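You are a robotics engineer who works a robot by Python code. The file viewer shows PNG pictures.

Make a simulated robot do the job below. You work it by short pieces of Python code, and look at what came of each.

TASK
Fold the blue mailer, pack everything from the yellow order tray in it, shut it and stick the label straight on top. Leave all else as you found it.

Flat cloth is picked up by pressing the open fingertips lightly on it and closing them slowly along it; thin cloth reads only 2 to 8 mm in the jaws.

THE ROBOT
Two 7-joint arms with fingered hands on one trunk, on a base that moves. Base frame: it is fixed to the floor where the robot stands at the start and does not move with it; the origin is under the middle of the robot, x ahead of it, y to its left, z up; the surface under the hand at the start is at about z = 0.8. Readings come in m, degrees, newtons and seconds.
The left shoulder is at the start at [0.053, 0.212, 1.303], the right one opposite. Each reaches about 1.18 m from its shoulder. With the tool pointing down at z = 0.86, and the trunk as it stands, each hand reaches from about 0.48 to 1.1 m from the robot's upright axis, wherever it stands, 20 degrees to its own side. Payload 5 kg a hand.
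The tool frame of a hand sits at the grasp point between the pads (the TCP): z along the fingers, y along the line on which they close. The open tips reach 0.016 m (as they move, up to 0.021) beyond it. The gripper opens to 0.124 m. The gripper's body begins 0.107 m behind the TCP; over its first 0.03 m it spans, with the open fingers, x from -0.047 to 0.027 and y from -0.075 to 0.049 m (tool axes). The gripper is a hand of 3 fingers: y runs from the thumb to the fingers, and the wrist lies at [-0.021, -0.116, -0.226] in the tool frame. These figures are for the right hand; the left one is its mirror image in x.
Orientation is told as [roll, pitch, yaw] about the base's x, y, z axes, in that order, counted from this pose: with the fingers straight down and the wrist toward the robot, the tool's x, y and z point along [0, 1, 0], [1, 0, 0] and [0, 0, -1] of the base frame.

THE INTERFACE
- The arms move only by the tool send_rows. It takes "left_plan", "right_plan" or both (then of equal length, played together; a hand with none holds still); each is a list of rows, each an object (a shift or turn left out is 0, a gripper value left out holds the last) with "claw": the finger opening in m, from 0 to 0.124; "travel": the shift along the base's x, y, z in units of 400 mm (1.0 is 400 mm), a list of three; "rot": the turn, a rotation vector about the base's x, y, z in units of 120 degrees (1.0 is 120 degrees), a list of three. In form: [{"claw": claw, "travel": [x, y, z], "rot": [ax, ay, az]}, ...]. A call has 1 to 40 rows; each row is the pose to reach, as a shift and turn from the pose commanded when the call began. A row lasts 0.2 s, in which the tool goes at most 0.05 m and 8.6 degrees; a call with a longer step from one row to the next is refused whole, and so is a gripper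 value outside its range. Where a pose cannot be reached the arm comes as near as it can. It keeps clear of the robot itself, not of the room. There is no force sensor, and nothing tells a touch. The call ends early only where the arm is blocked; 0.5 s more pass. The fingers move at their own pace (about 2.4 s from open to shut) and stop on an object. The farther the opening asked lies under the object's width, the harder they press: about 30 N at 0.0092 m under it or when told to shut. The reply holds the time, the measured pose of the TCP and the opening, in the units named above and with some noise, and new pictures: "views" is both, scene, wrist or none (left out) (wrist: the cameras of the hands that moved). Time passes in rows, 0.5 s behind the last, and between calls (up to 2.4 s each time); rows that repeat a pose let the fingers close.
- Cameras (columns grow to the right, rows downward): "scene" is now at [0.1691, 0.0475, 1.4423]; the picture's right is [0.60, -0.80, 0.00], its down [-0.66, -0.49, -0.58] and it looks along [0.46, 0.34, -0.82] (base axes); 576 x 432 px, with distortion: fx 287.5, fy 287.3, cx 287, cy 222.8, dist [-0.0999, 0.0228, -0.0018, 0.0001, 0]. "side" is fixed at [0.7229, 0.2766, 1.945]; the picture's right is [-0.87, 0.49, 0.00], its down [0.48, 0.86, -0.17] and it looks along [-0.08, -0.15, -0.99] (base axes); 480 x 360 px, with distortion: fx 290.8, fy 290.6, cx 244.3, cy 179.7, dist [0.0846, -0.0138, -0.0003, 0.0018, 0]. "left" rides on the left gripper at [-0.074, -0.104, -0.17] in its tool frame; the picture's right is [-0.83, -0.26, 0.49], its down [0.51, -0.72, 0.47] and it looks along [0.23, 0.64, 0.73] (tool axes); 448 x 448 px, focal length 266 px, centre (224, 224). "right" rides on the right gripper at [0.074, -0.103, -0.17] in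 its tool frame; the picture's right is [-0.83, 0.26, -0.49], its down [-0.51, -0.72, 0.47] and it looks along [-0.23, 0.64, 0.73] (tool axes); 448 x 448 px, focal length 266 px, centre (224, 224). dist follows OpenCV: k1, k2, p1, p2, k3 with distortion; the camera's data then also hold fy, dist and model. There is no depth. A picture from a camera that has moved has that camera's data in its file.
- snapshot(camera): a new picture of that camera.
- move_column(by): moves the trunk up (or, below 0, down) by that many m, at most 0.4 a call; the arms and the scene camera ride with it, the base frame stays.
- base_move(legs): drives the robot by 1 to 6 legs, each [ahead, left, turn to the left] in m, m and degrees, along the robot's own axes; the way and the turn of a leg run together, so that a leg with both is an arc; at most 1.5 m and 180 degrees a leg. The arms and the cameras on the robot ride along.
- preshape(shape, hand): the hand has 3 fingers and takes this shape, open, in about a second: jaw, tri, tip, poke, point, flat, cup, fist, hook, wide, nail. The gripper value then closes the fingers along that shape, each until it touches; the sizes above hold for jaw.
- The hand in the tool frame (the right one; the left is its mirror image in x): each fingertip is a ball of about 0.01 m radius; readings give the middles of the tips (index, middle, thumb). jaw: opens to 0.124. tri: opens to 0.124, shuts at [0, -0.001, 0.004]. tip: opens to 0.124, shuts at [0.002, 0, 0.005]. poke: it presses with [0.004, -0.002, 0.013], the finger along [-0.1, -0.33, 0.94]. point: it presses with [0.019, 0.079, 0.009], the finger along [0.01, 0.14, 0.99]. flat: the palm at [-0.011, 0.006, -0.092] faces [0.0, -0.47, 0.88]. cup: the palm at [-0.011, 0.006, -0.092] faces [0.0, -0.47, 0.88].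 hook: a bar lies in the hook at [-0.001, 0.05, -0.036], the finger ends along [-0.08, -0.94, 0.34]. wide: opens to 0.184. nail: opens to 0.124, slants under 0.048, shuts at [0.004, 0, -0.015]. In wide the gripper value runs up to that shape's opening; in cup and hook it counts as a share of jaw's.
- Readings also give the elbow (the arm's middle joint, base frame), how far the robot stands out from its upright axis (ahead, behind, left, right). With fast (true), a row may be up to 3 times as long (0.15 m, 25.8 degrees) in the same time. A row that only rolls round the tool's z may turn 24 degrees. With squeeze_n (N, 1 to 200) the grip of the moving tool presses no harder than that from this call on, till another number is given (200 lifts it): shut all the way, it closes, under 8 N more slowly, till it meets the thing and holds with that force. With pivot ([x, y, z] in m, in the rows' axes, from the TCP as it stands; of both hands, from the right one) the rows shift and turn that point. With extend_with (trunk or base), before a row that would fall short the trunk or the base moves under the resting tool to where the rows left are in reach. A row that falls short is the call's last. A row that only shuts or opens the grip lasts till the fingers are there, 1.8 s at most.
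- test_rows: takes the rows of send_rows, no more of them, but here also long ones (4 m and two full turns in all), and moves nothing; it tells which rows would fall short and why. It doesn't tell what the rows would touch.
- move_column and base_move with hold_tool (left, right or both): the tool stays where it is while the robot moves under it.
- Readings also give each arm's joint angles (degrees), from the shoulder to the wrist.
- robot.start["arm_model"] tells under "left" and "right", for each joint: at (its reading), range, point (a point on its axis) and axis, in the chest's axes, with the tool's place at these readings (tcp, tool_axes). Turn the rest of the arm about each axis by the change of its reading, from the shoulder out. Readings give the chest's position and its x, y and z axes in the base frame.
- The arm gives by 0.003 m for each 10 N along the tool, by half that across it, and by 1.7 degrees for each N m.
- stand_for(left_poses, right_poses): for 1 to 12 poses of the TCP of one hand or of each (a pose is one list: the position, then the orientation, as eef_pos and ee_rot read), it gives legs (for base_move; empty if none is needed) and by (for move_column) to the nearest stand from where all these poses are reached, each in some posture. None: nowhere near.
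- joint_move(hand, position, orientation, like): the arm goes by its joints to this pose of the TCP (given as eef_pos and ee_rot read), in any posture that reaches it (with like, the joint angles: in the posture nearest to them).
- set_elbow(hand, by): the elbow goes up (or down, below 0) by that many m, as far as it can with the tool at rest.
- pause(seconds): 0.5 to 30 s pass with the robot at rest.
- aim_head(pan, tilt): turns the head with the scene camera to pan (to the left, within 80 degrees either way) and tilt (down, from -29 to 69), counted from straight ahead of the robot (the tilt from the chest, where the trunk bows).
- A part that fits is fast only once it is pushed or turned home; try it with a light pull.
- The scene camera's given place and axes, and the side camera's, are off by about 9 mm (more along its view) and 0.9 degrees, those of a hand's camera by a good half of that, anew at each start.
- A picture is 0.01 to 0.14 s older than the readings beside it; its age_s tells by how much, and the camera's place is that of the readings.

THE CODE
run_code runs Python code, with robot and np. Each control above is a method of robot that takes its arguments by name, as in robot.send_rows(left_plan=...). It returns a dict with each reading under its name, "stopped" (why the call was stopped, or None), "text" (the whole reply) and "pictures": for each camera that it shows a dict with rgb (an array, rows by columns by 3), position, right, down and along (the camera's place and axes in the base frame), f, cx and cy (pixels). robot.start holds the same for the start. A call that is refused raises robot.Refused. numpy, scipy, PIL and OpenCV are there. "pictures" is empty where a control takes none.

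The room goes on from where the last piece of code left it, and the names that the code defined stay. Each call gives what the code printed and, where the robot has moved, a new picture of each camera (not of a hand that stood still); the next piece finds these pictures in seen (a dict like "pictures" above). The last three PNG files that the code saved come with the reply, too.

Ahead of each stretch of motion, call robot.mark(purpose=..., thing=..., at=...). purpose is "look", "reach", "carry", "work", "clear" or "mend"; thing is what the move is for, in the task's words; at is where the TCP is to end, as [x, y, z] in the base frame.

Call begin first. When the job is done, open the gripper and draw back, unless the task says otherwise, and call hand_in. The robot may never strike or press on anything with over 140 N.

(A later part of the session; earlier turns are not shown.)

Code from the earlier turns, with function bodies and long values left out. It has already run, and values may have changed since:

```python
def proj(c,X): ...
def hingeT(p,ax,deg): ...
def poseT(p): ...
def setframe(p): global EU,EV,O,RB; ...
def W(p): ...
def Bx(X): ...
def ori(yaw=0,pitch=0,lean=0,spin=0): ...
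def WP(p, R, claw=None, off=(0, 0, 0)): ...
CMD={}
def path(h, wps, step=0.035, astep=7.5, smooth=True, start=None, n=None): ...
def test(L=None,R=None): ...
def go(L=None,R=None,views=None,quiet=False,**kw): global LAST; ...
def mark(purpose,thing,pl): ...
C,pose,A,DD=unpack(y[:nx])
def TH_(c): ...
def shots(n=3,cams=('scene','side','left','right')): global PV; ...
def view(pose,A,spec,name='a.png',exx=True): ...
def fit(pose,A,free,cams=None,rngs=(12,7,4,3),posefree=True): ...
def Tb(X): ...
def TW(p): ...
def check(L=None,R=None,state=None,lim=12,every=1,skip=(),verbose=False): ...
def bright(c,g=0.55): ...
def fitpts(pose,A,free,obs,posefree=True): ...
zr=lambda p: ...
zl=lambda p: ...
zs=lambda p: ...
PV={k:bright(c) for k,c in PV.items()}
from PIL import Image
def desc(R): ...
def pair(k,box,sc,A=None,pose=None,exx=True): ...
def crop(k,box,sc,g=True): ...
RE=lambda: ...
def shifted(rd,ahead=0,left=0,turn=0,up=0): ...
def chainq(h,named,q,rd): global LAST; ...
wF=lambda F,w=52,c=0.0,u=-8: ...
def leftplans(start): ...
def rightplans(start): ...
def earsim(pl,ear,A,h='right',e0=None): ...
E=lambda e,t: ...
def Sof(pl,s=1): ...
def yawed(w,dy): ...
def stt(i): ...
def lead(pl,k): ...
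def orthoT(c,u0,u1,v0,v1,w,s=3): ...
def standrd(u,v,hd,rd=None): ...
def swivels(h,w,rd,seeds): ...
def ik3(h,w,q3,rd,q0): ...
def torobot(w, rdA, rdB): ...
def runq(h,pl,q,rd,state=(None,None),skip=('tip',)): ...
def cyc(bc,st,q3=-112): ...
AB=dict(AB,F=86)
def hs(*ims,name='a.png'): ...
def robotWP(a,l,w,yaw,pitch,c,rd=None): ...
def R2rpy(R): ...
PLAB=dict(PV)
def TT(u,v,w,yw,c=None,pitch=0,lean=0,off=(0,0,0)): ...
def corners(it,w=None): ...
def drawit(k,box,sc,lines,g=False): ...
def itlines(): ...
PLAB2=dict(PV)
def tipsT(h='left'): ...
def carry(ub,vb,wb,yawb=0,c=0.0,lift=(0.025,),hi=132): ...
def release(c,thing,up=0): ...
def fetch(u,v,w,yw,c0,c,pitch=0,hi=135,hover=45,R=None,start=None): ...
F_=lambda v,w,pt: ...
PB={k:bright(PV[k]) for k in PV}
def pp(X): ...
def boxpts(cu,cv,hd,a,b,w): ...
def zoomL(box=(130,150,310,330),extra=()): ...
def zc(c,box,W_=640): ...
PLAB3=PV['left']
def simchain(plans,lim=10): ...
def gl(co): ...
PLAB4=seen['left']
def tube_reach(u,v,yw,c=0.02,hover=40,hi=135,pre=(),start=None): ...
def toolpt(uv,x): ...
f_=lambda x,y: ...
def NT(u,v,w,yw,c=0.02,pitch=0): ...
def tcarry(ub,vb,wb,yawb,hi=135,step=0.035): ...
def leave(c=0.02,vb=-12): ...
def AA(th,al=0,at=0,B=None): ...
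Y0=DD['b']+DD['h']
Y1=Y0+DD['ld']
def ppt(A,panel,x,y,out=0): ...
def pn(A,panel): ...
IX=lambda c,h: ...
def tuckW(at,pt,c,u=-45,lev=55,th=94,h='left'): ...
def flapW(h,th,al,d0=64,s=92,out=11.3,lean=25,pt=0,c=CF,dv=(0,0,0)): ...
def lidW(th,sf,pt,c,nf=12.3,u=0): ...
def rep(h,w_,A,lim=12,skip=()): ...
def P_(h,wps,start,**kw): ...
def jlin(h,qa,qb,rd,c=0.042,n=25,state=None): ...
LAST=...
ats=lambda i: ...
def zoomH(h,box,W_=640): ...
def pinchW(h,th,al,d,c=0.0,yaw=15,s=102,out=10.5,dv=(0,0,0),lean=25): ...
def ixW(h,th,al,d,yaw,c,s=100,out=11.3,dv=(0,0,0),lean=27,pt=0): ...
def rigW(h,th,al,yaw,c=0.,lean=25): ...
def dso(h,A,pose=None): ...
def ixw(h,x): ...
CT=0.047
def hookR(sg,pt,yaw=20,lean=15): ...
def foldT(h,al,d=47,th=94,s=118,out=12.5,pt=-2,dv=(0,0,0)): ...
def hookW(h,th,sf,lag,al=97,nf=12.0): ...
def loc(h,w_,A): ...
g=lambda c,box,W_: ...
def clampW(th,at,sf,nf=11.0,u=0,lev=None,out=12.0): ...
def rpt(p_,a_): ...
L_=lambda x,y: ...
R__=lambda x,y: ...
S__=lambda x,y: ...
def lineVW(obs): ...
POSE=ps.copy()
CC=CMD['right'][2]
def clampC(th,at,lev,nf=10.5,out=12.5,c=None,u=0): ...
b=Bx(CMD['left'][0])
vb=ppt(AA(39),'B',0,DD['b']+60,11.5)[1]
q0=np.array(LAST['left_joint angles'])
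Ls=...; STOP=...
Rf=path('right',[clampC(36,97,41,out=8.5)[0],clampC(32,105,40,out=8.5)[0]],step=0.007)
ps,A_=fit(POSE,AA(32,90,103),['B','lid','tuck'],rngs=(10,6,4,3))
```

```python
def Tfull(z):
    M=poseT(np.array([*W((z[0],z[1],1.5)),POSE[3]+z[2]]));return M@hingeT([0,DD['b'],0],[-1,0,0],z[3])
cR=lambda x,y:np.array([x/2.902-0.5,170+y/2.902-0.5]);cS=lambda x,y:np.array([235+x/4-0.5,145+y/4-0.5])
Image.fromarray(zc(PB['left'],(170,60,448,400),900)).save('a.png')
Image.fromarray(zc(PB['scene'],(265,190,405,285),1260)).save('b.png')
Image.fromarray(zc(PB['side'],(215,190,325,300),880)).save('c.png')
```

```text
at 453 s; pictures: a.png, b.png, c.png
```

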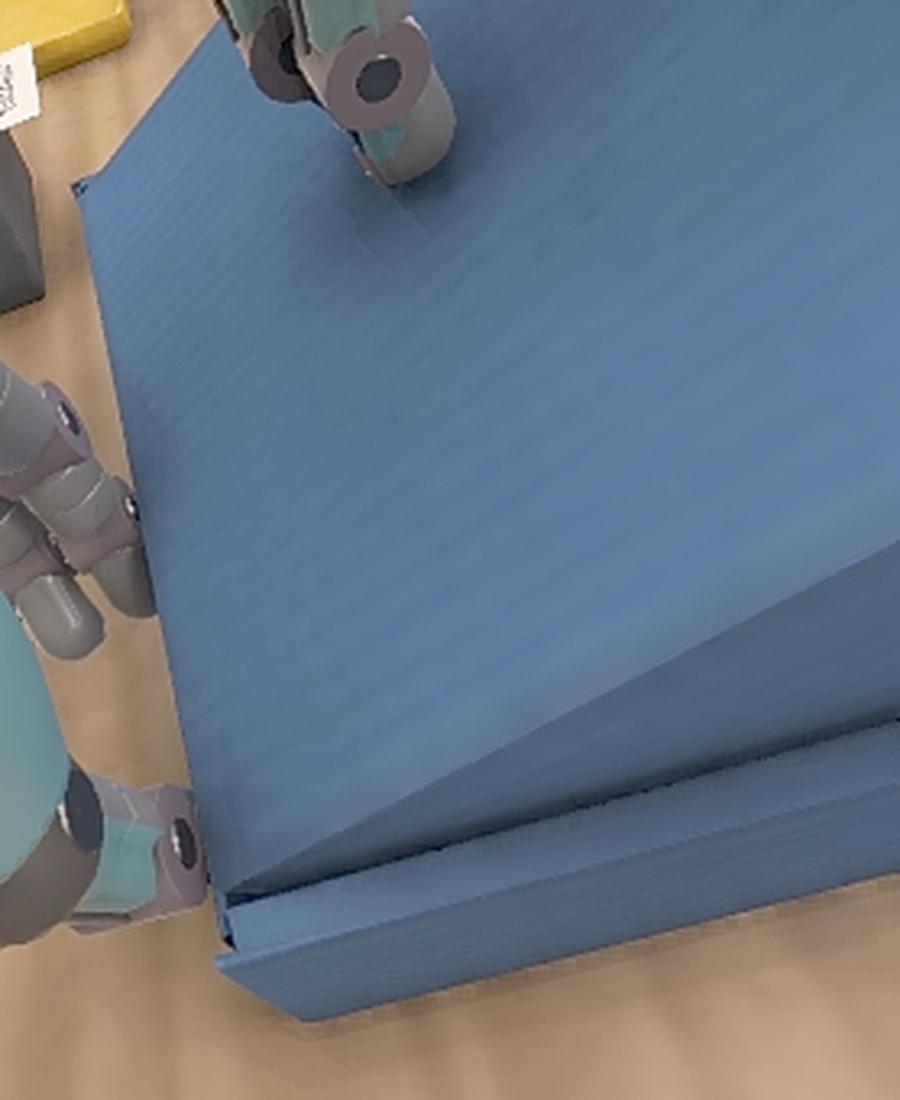

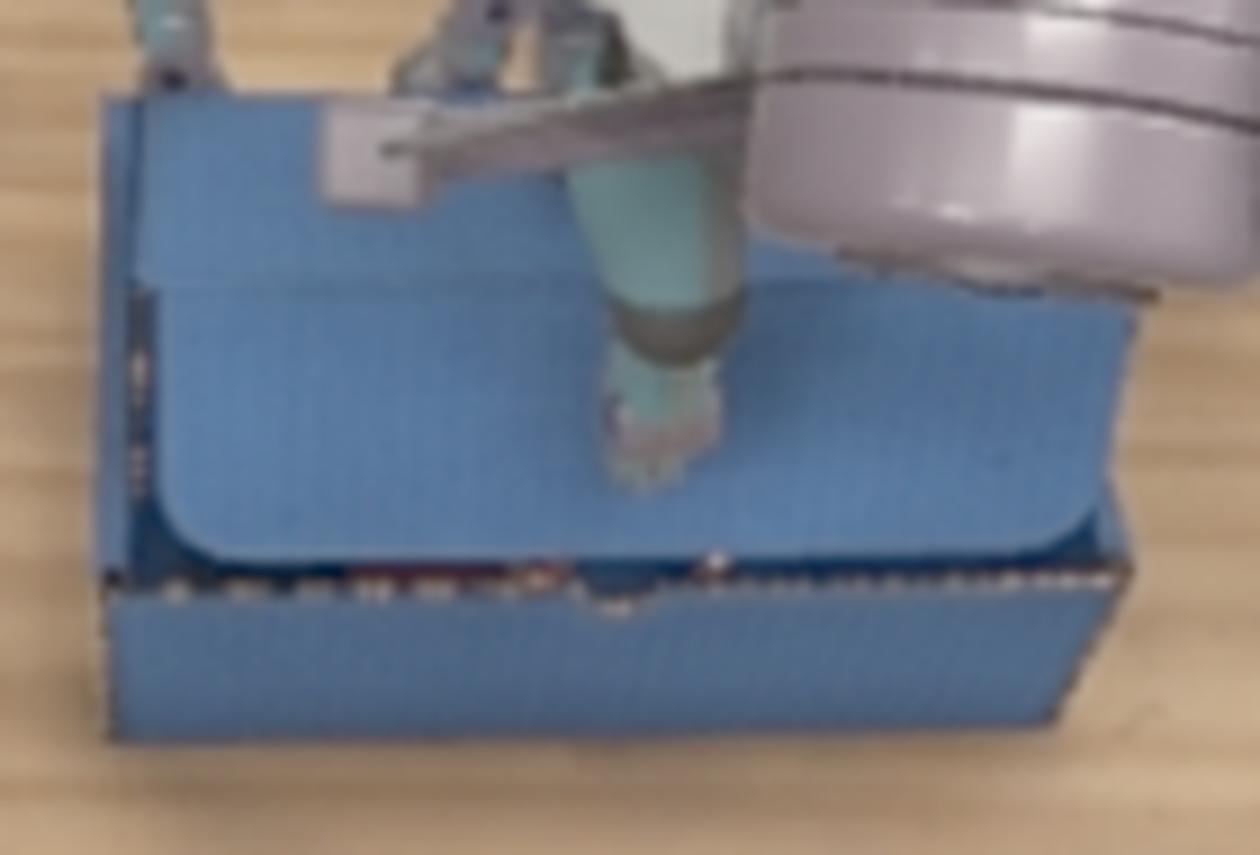

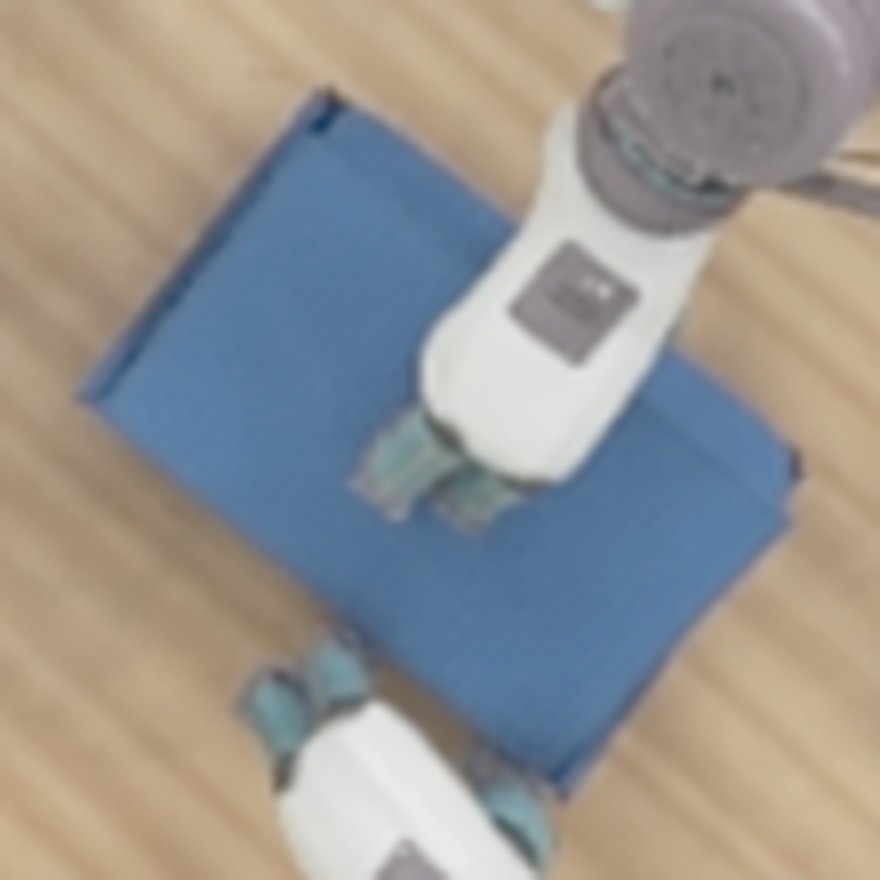

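```python
def thumbW(v,w,pt,c=None): 
    c=CC if c is None else c
    return WP((0,v,w),ori(pitch=pt),c,TH_(c))
Tn=Bx(CMD['right'][0]+CMD['right'][1]@np.array(TH_(CC))/1000);ptn=clampC(32,105,40,out=8.5)[1];print(Tn,ptn)
Rf=path('right',[thumbW(Tn[1]+6.5,Tn[2]-5,ptn-0.5)],step=0.003)
go(R=Rf)
shots(4)
for k in PV:PB[k]=bright(PV[k])
Image.fromarray(zc(PB['right'],(0,170,448,448),1300)).save('a.png')
Image.fromarray(zc(PB['scene'],(265,190,405,285),1260)).save('b.png')
```

```text
[  0.    -73.628 136.145] 4.599235307248005
t 454.4 stopped None chest [-107. -607.  502.]
l tcp [-69.152 110.119  63.6  ] err [-0.319  2.941  0.265] 0.2deg grip 0.0472 tips [[-35.0, 104.8, 59.7], [-38.5, 128.1, 55.2], [-103.5, 105.4, 60.0]] el [-482. -152.  379.] q [ 97.  24. -92.  70. 116. -57. -47.]
r tcp [ -0.534 -22.767 138.8  ] err [-0.534 -0.196  1.956] 0.2deg grip 0.0691 tips [[-9.9, 21.5, 136.4], [15.8, 20.4, 136.8], [-0.1, -67.8, 131.6]] el [ 448. -270.  375.] q [ 90.  50. -86. 129.  31. -82.  82.]
at 454 s; pictures: scene, right, side, a.png, b.png
```

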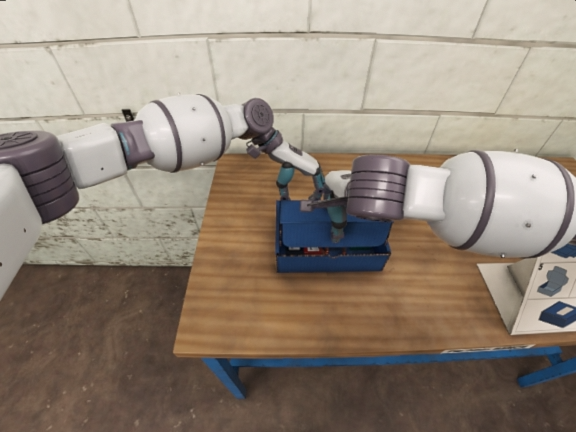

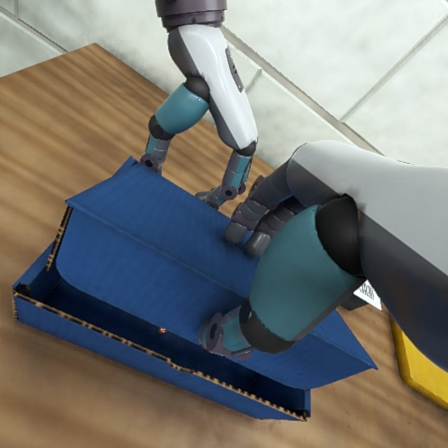

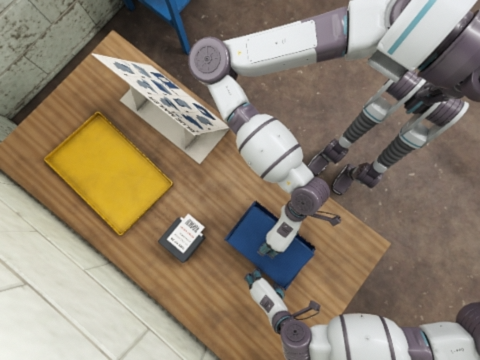

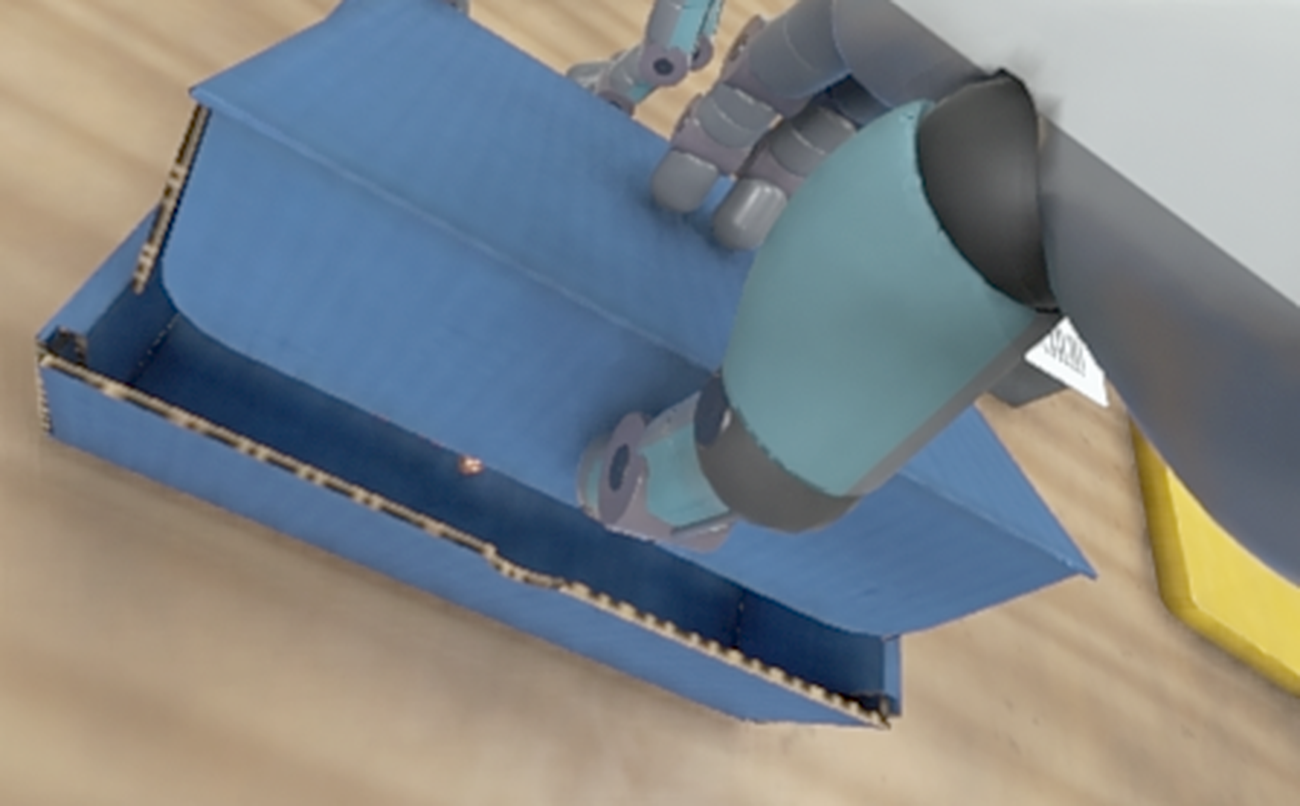

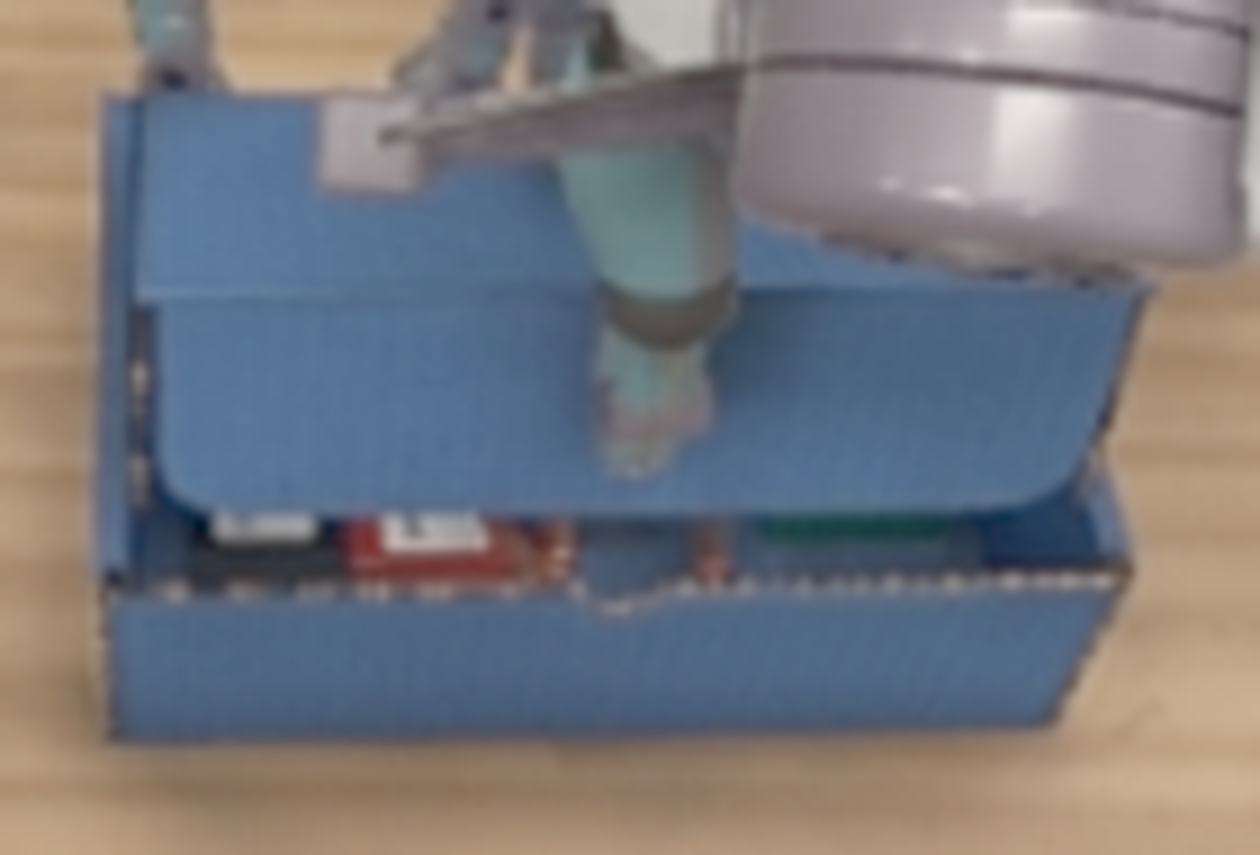

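```python
def fingW(v,w,pt,u=0,c=None):
    c=CC if c is None else c
    return WP((u,v,w),ori(pitch=pt),c,(0,c*500+10,4.8))
R1=path('right',[thumbW(-75.5,114.5,10.9),thumbW(-81,97.5,17.2)],step=0.008)
print(len(R1),Bx(R1[-1][0]+R1[-1][1]@np.array([0,44.4,4.8])/1000))
mark('work','lid of the blue mailer',R1)
go(R=R1)
shots(3)
for k in PV:PB[k]=bright(PV[k])
Image.fromarray(zc(PB['right'],(0,170,448,448),1300)).save('a.png')
Image.fromarray(zc(PB['scene'],(265,190,405,285),1260)).save('b.png')
R2=path('right',[fingW(-18,122,13),fingW(-33,108,10),fingW(-38,91,9)],step=0.009)
test(R=R2);check(R=R2,verbose=3,lim=-50)
```

```text
4 [  0.      4.94  121.695]
t 455.6 stopped None chest [-107. -606.  502.]
l tcp [-69.096 109.989  63.5  ] err [-0.263  2.811  0.165] 0.2deg grip 0.047 tips [[-35.0, 103.5, 60.6], [-38.4, 127.9, 55.1], [-102.9, 105.1, 59.8]] el [-482. -152.  379.] q [ 98.  24. -92.  71. 116. -57. -47.]
r tcp [ -0.119 -39.07  114.   ] err [-0.119 -0.176  0.849] 0.3deg grip 0.0678 tips [[-9.6, 4.6, 121.8], [15.6, 6.1, 122.5], [-0.0, -80.2, 98.4]] el [ 452. -295.  340.] q [ 84.  52. -90. 134.   7. -83.  89.]
every row is in reach
right fingertips at the last pose, as now bent (base frame): [[0.627, 0.354, 0.891], [0.637, 0.331, 0.891], [0.549, 0.313, 0.879]]
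0  r q[ 84  52 -90 135  10 -84  89] el[803 -21 342]
3  r q[ 84  52 -89 136  14 -85  89] el[805 -22 344]
6  r q[ 83  52 -90 136  15 -84  89] el[804 -25 336]
at 456 s; pictures: scene, right, side, a.png, b.png
```

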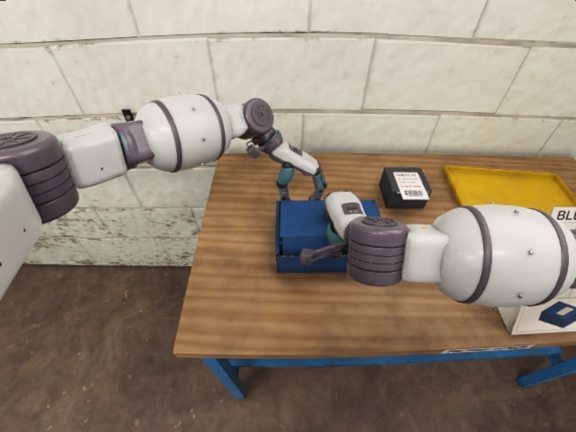

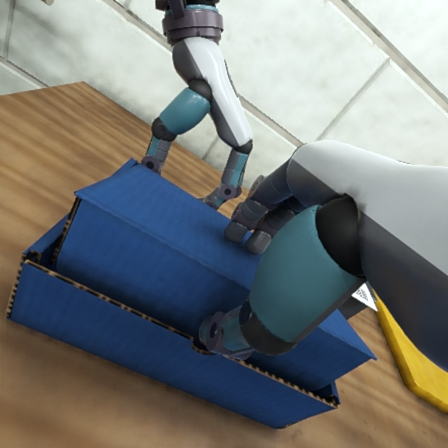

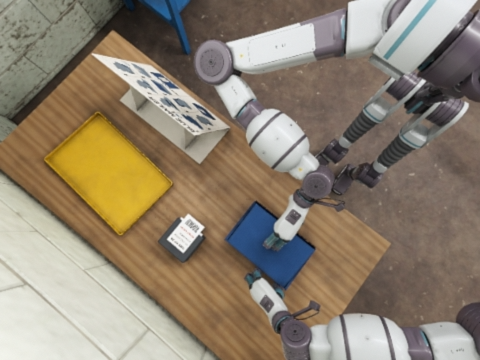

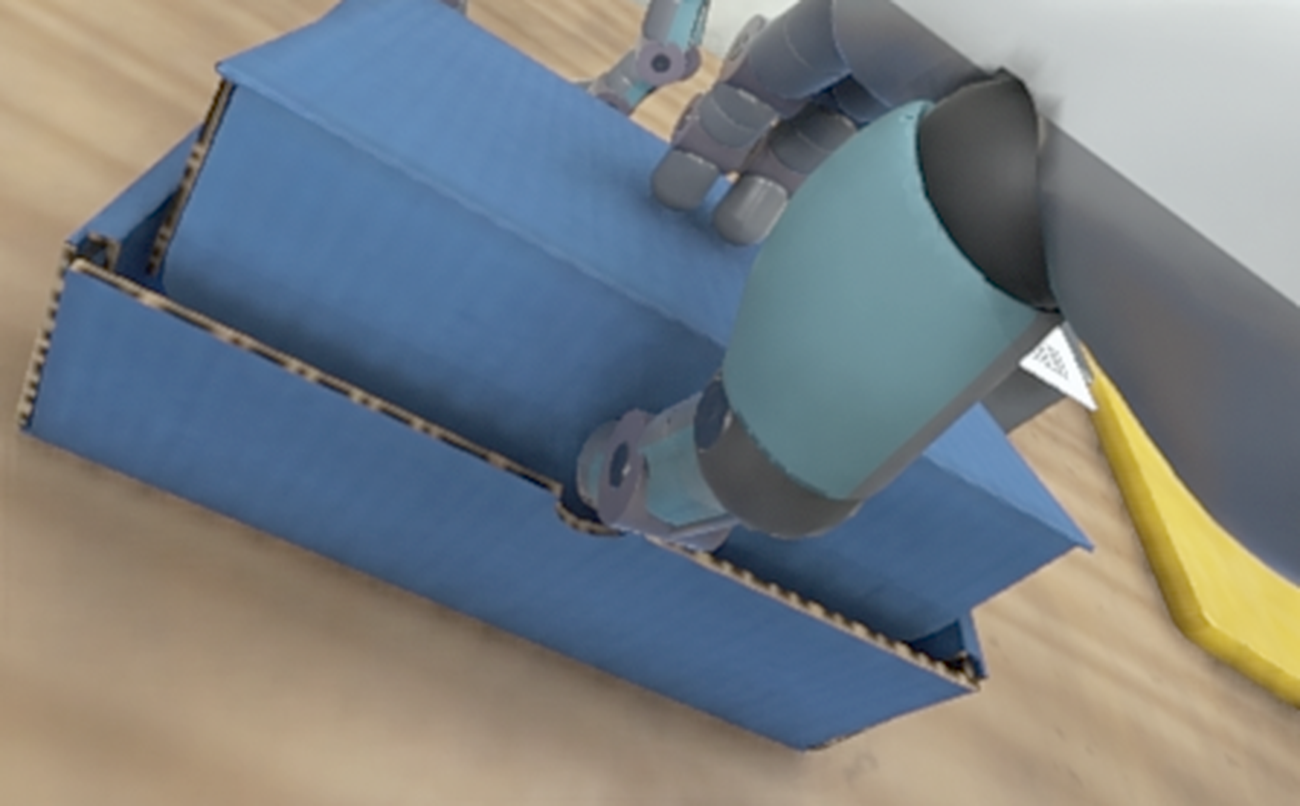

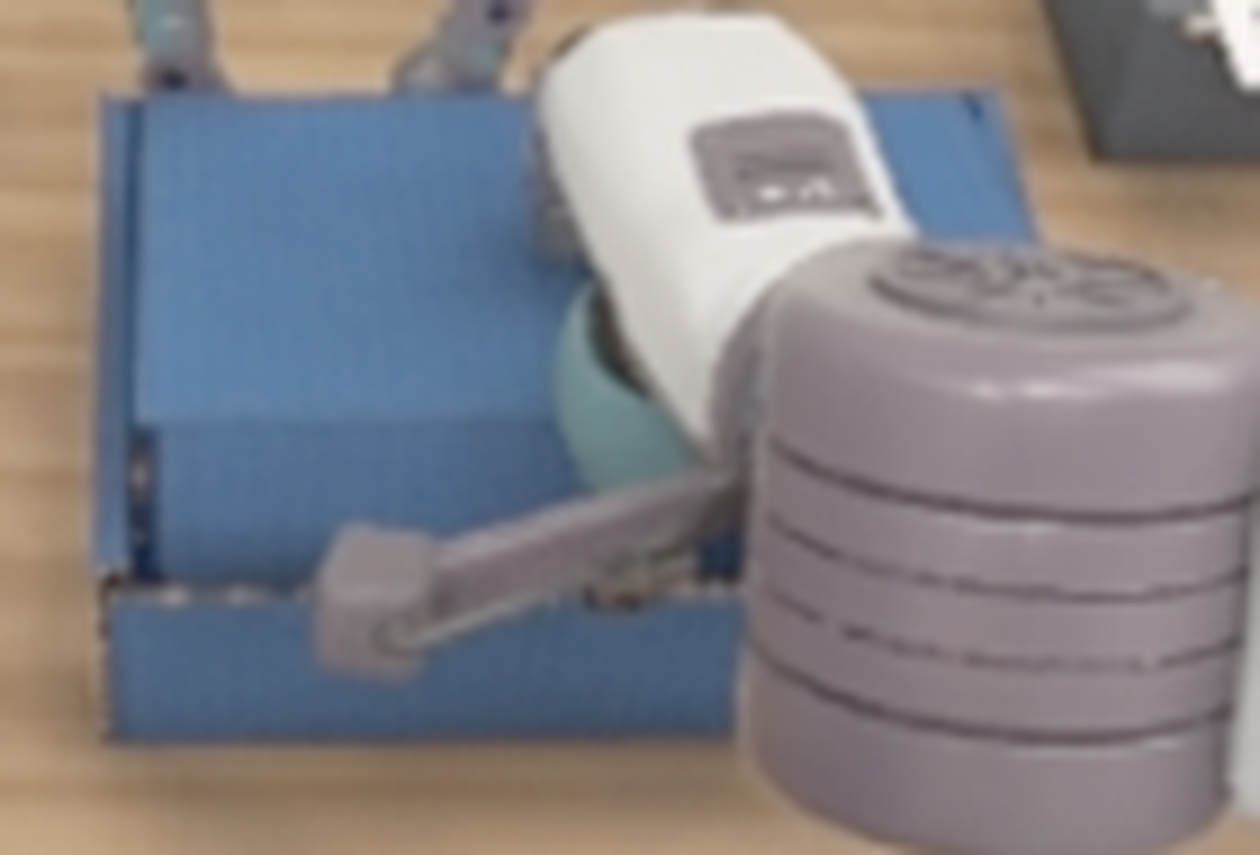

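```python
mark('work','lid of the blue mailer',R2)
go(R=R2)
shots(4)
for k in PV:PB[k]=bright(PV[k])
Image.fromarray(zc(PB['right'],(0,130,448,448),1200)).save('a.png')
Image.fromarray(zc(PB['left'],(120,0,448,448),800)).save('b.png')
```

```text
t 457.6 stopped None chest [-107. -606.  502.]
l tcp [-67.695 106.743  64.3  ] err [ 1.138 -0.435  0.965] 0.1deg grip 0.0468 tips [[-33.9, 101.9, 61.2], [-37.0, 124.6, 55.8], [-101.5, 101.9, 60.7]] el [-484. -154.  379.] q [ 98.  24. -92.  71. 116. -57. -47.]
r tcp [ -0.802 -82.265  88.8  ] err [-0.802  0.291 -0.003] 0.6deg grip 0.0669 tips [[-10.1, -37.9, 90.5], [14.9, -40.2, 90.4], [-0.6, -126.3, 77.2]] el [ 457. -298.  339.] q [ 83.  52. -91. 136.  14. -85.  89.]
at 458 s; pictures: scene, right, side, a.png, b.png
```

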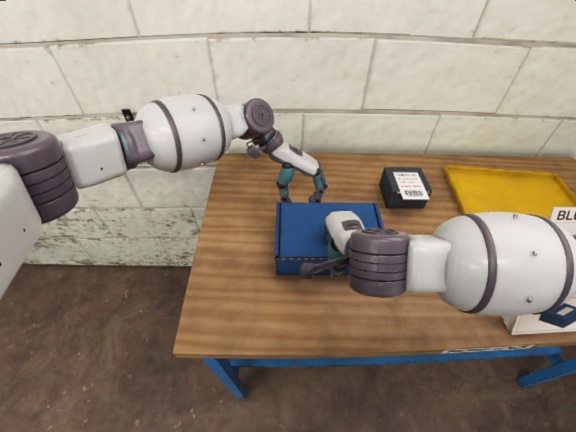

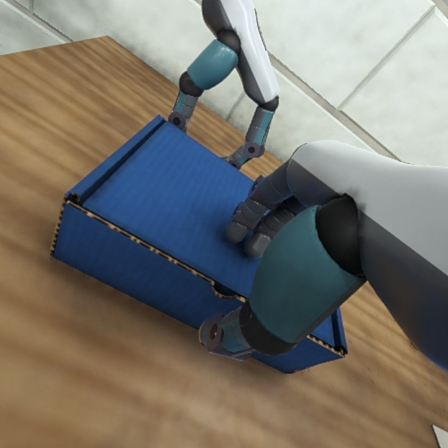

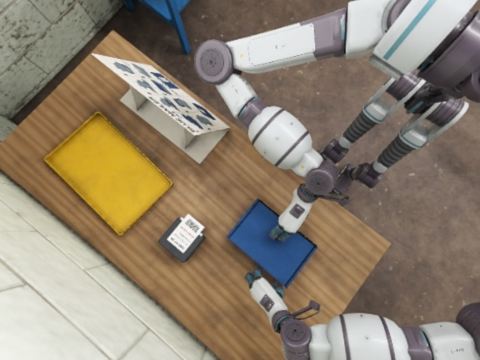

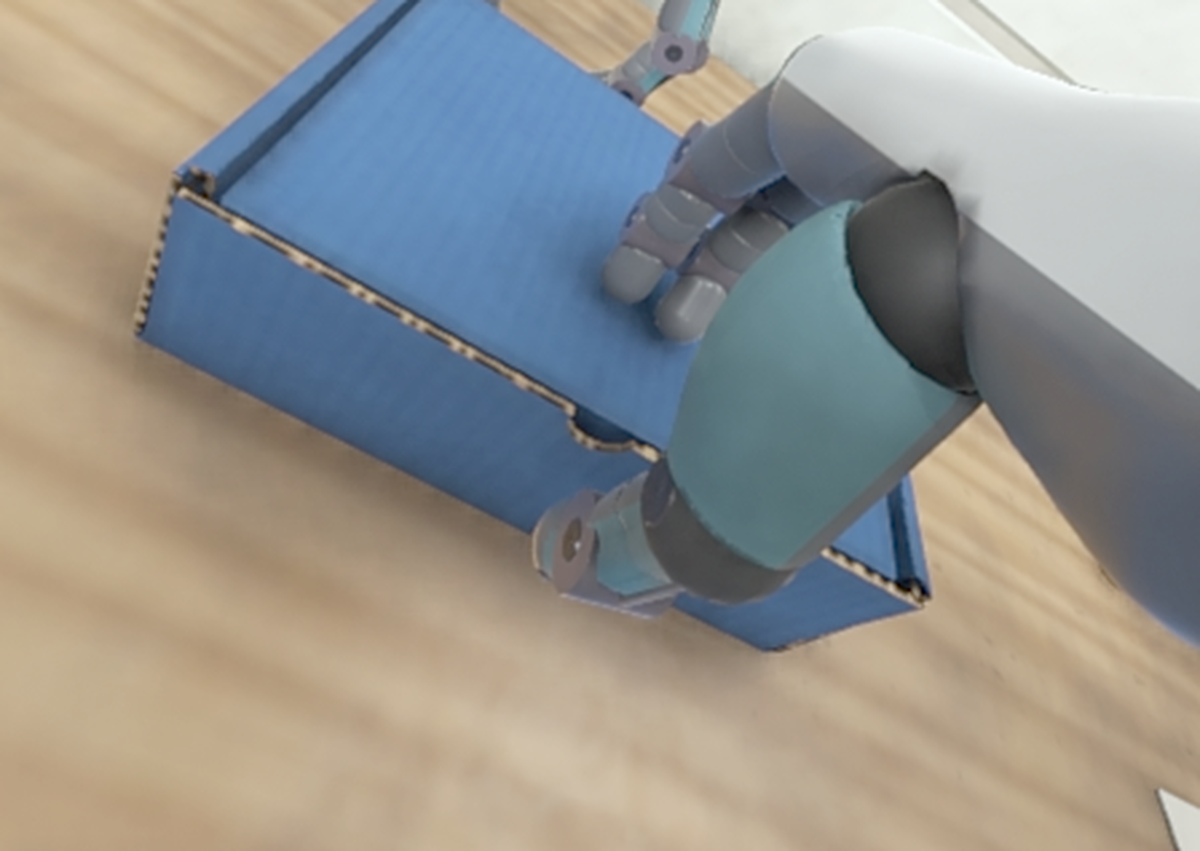

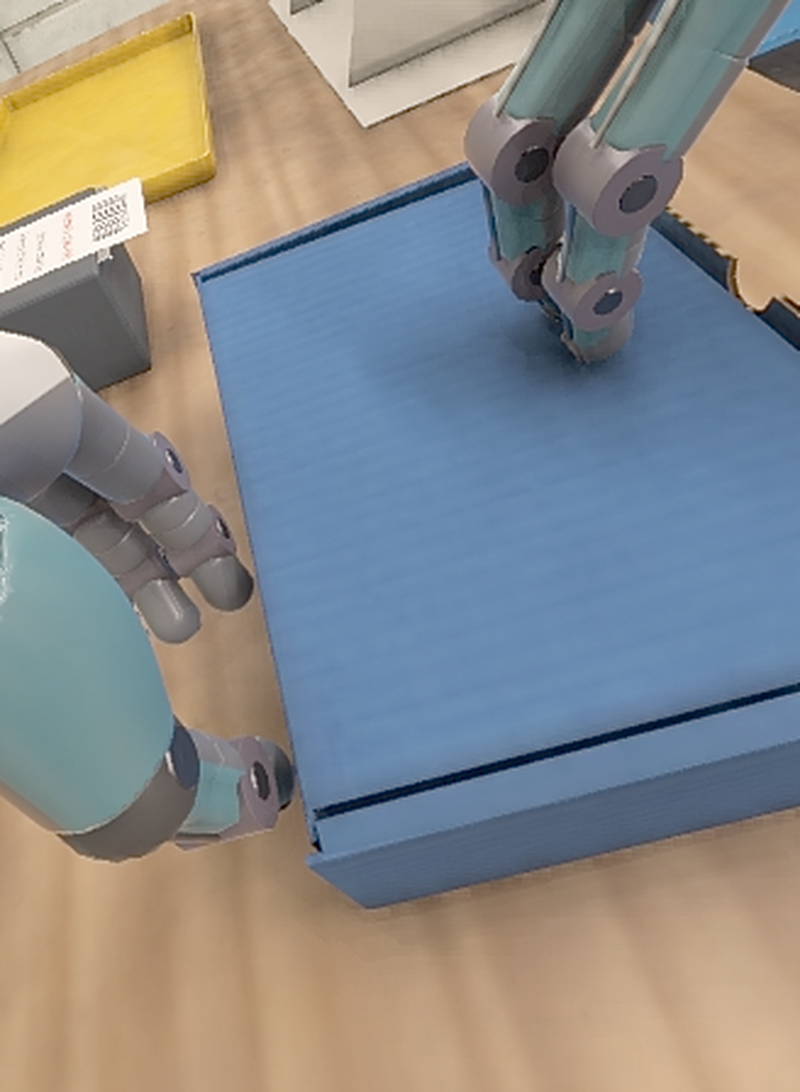

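```python
PLAB6=dict(PV)
def getc(x): return x if 'rgb' in x else None
cands={'PLAB':PLAB,'PLAB2':PLAB2,'PLAB3':PLAB3,'PLAB4':PLAB4,'P6':PLAB6['left']}
ims=[]
LC=TW(np.array([[564,386,77],[641,386,77],[641,500,77],[564,500,77]]))
CAMS={}
for k,c in cands.items():
    cs=[(k,c)] if 'rgb' in c else [(k+kk,v) for kk,v in c.items()]
    for kk,v in cs:
        uv=proj(v,LC);print(kk,Tb(np.array(v['position'])).round(),uv.round().tolist());CAMS[kk]=v
def around(c,W_=600,m=35):
    uv=proj(c,LC);x0,y0=np.clip(uv.min(0)-m,0,None).astype(int);x1,y1=(uv.max(0)+m).astype(int);H,Wd=c['rgb'].shape[:2];box=(x0,y0,min(x1,Wd),min(y1,H));return zc(c,box,W_),box
o=[around(CAMS[k]) for k in list(CAMS)[:2]];print([b for _,b in o]);hs(*[i for i,_ in o],name='a.png')
o=[around(CAMS[k]) for k in list(CAMS)[2:4]];print([b for _,b in o]);hs(*[i for i,_ in o],name='b.png')
```

```text
PLABscene [ 856. -169.  638.] [[77.0, 257.0], [108.0, 246.0], [105.0, 216.0], [76.0, 225.0]]
PLABside [ 446.  303. 1128.] [[205.0, 227.0], [188.0, 213.0], [167.0, 239.0], [183.0, 253.0]]
PLABleft [488. 324. 340.] [[279.0, 345.0], [243.0, 282.0], [168.0, 340.0], [189.0, 411.0]]
PLABright [1188. -497.  184.] [[-45.0, 64.0], [-14.0, 83.0], [12.0, 93.0], [-14.0, 78.0]]
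PLAB2left [918. 353. 290.] [[37.0, 427.0], [86.0, 414.0], [100.0, 303.0], [59.0, 321.0]]
PLAB2side [ 446.  303. 1128.] [[205.0, 227.0], [188.0, 213.0], [167.0, 239.0], [183.0, 253.0]]
PLAB3 [504. 276. 182.] [[378.0, 113.0], [551.0, 5.0], [383.0, -19.0], [288.0, 52.0]]
PLAB4 [600. 252. 308.] [[245.0, 289.0], [301.0, 234.0], [238.0, 184.0], [195.0, 226.0]]
P6 [181. 334. 242.] [[179.0, 94.0], [176.0, 71.0], [113.0, 99.0], [108.0, 124.0]]
[(np.int64(41), np.int64(180), np.int64(143), np.int64(292)), (np.int64(131), np.int64(178), np.int64(239), np.int64(288))]
[(np.int64(133), np.int64(247), np.int64(314), np.int64(445)), (np.int64(0), np.int64(29), np.int64(46), np.int64(128))]
at 458 s; pictures: a.png, b.png
```

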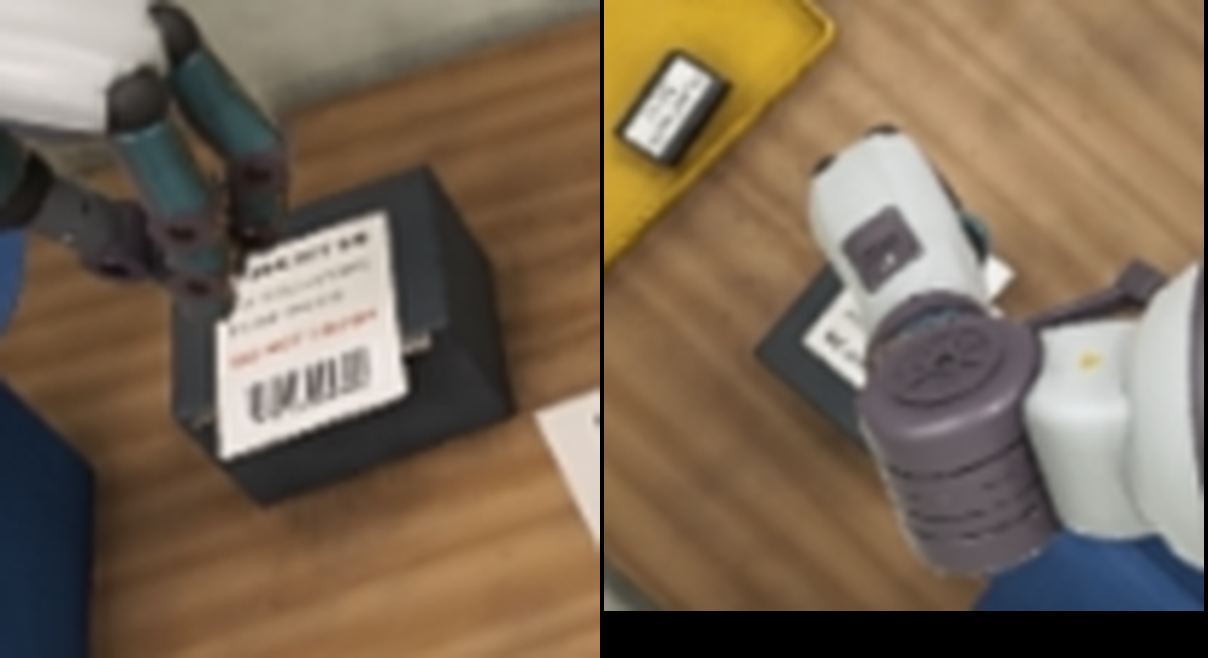

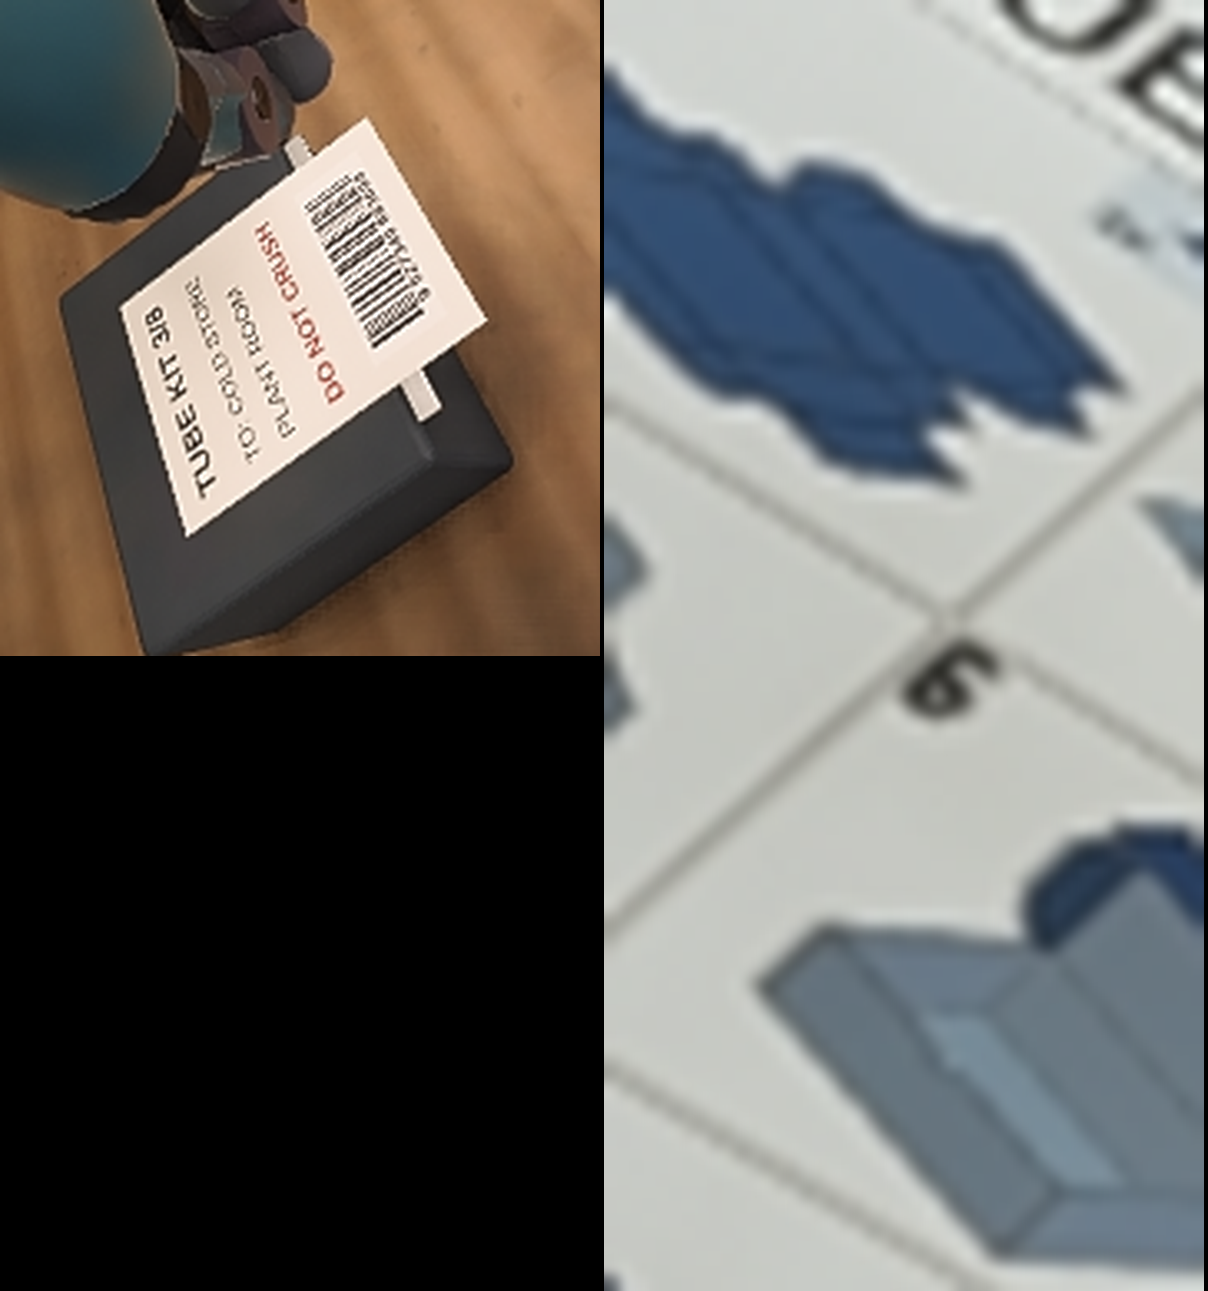

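```python
b3=(270,0,448,140);b4=(185,155,320,300);b6=(90,55,200,165)
Image.fromarray(zc(CAMS['PLAB3'],b3,178*6)).save('a.png');Image.fromarray(zc(CAMS['PLAB4'],b4,135*7)).save('b.png');Image.fromarray(zc(CAMS['P6'],b6,110*8)).save('c.png')
```

```text
at 458 s; pictures: a.png, b.png, c.png
```

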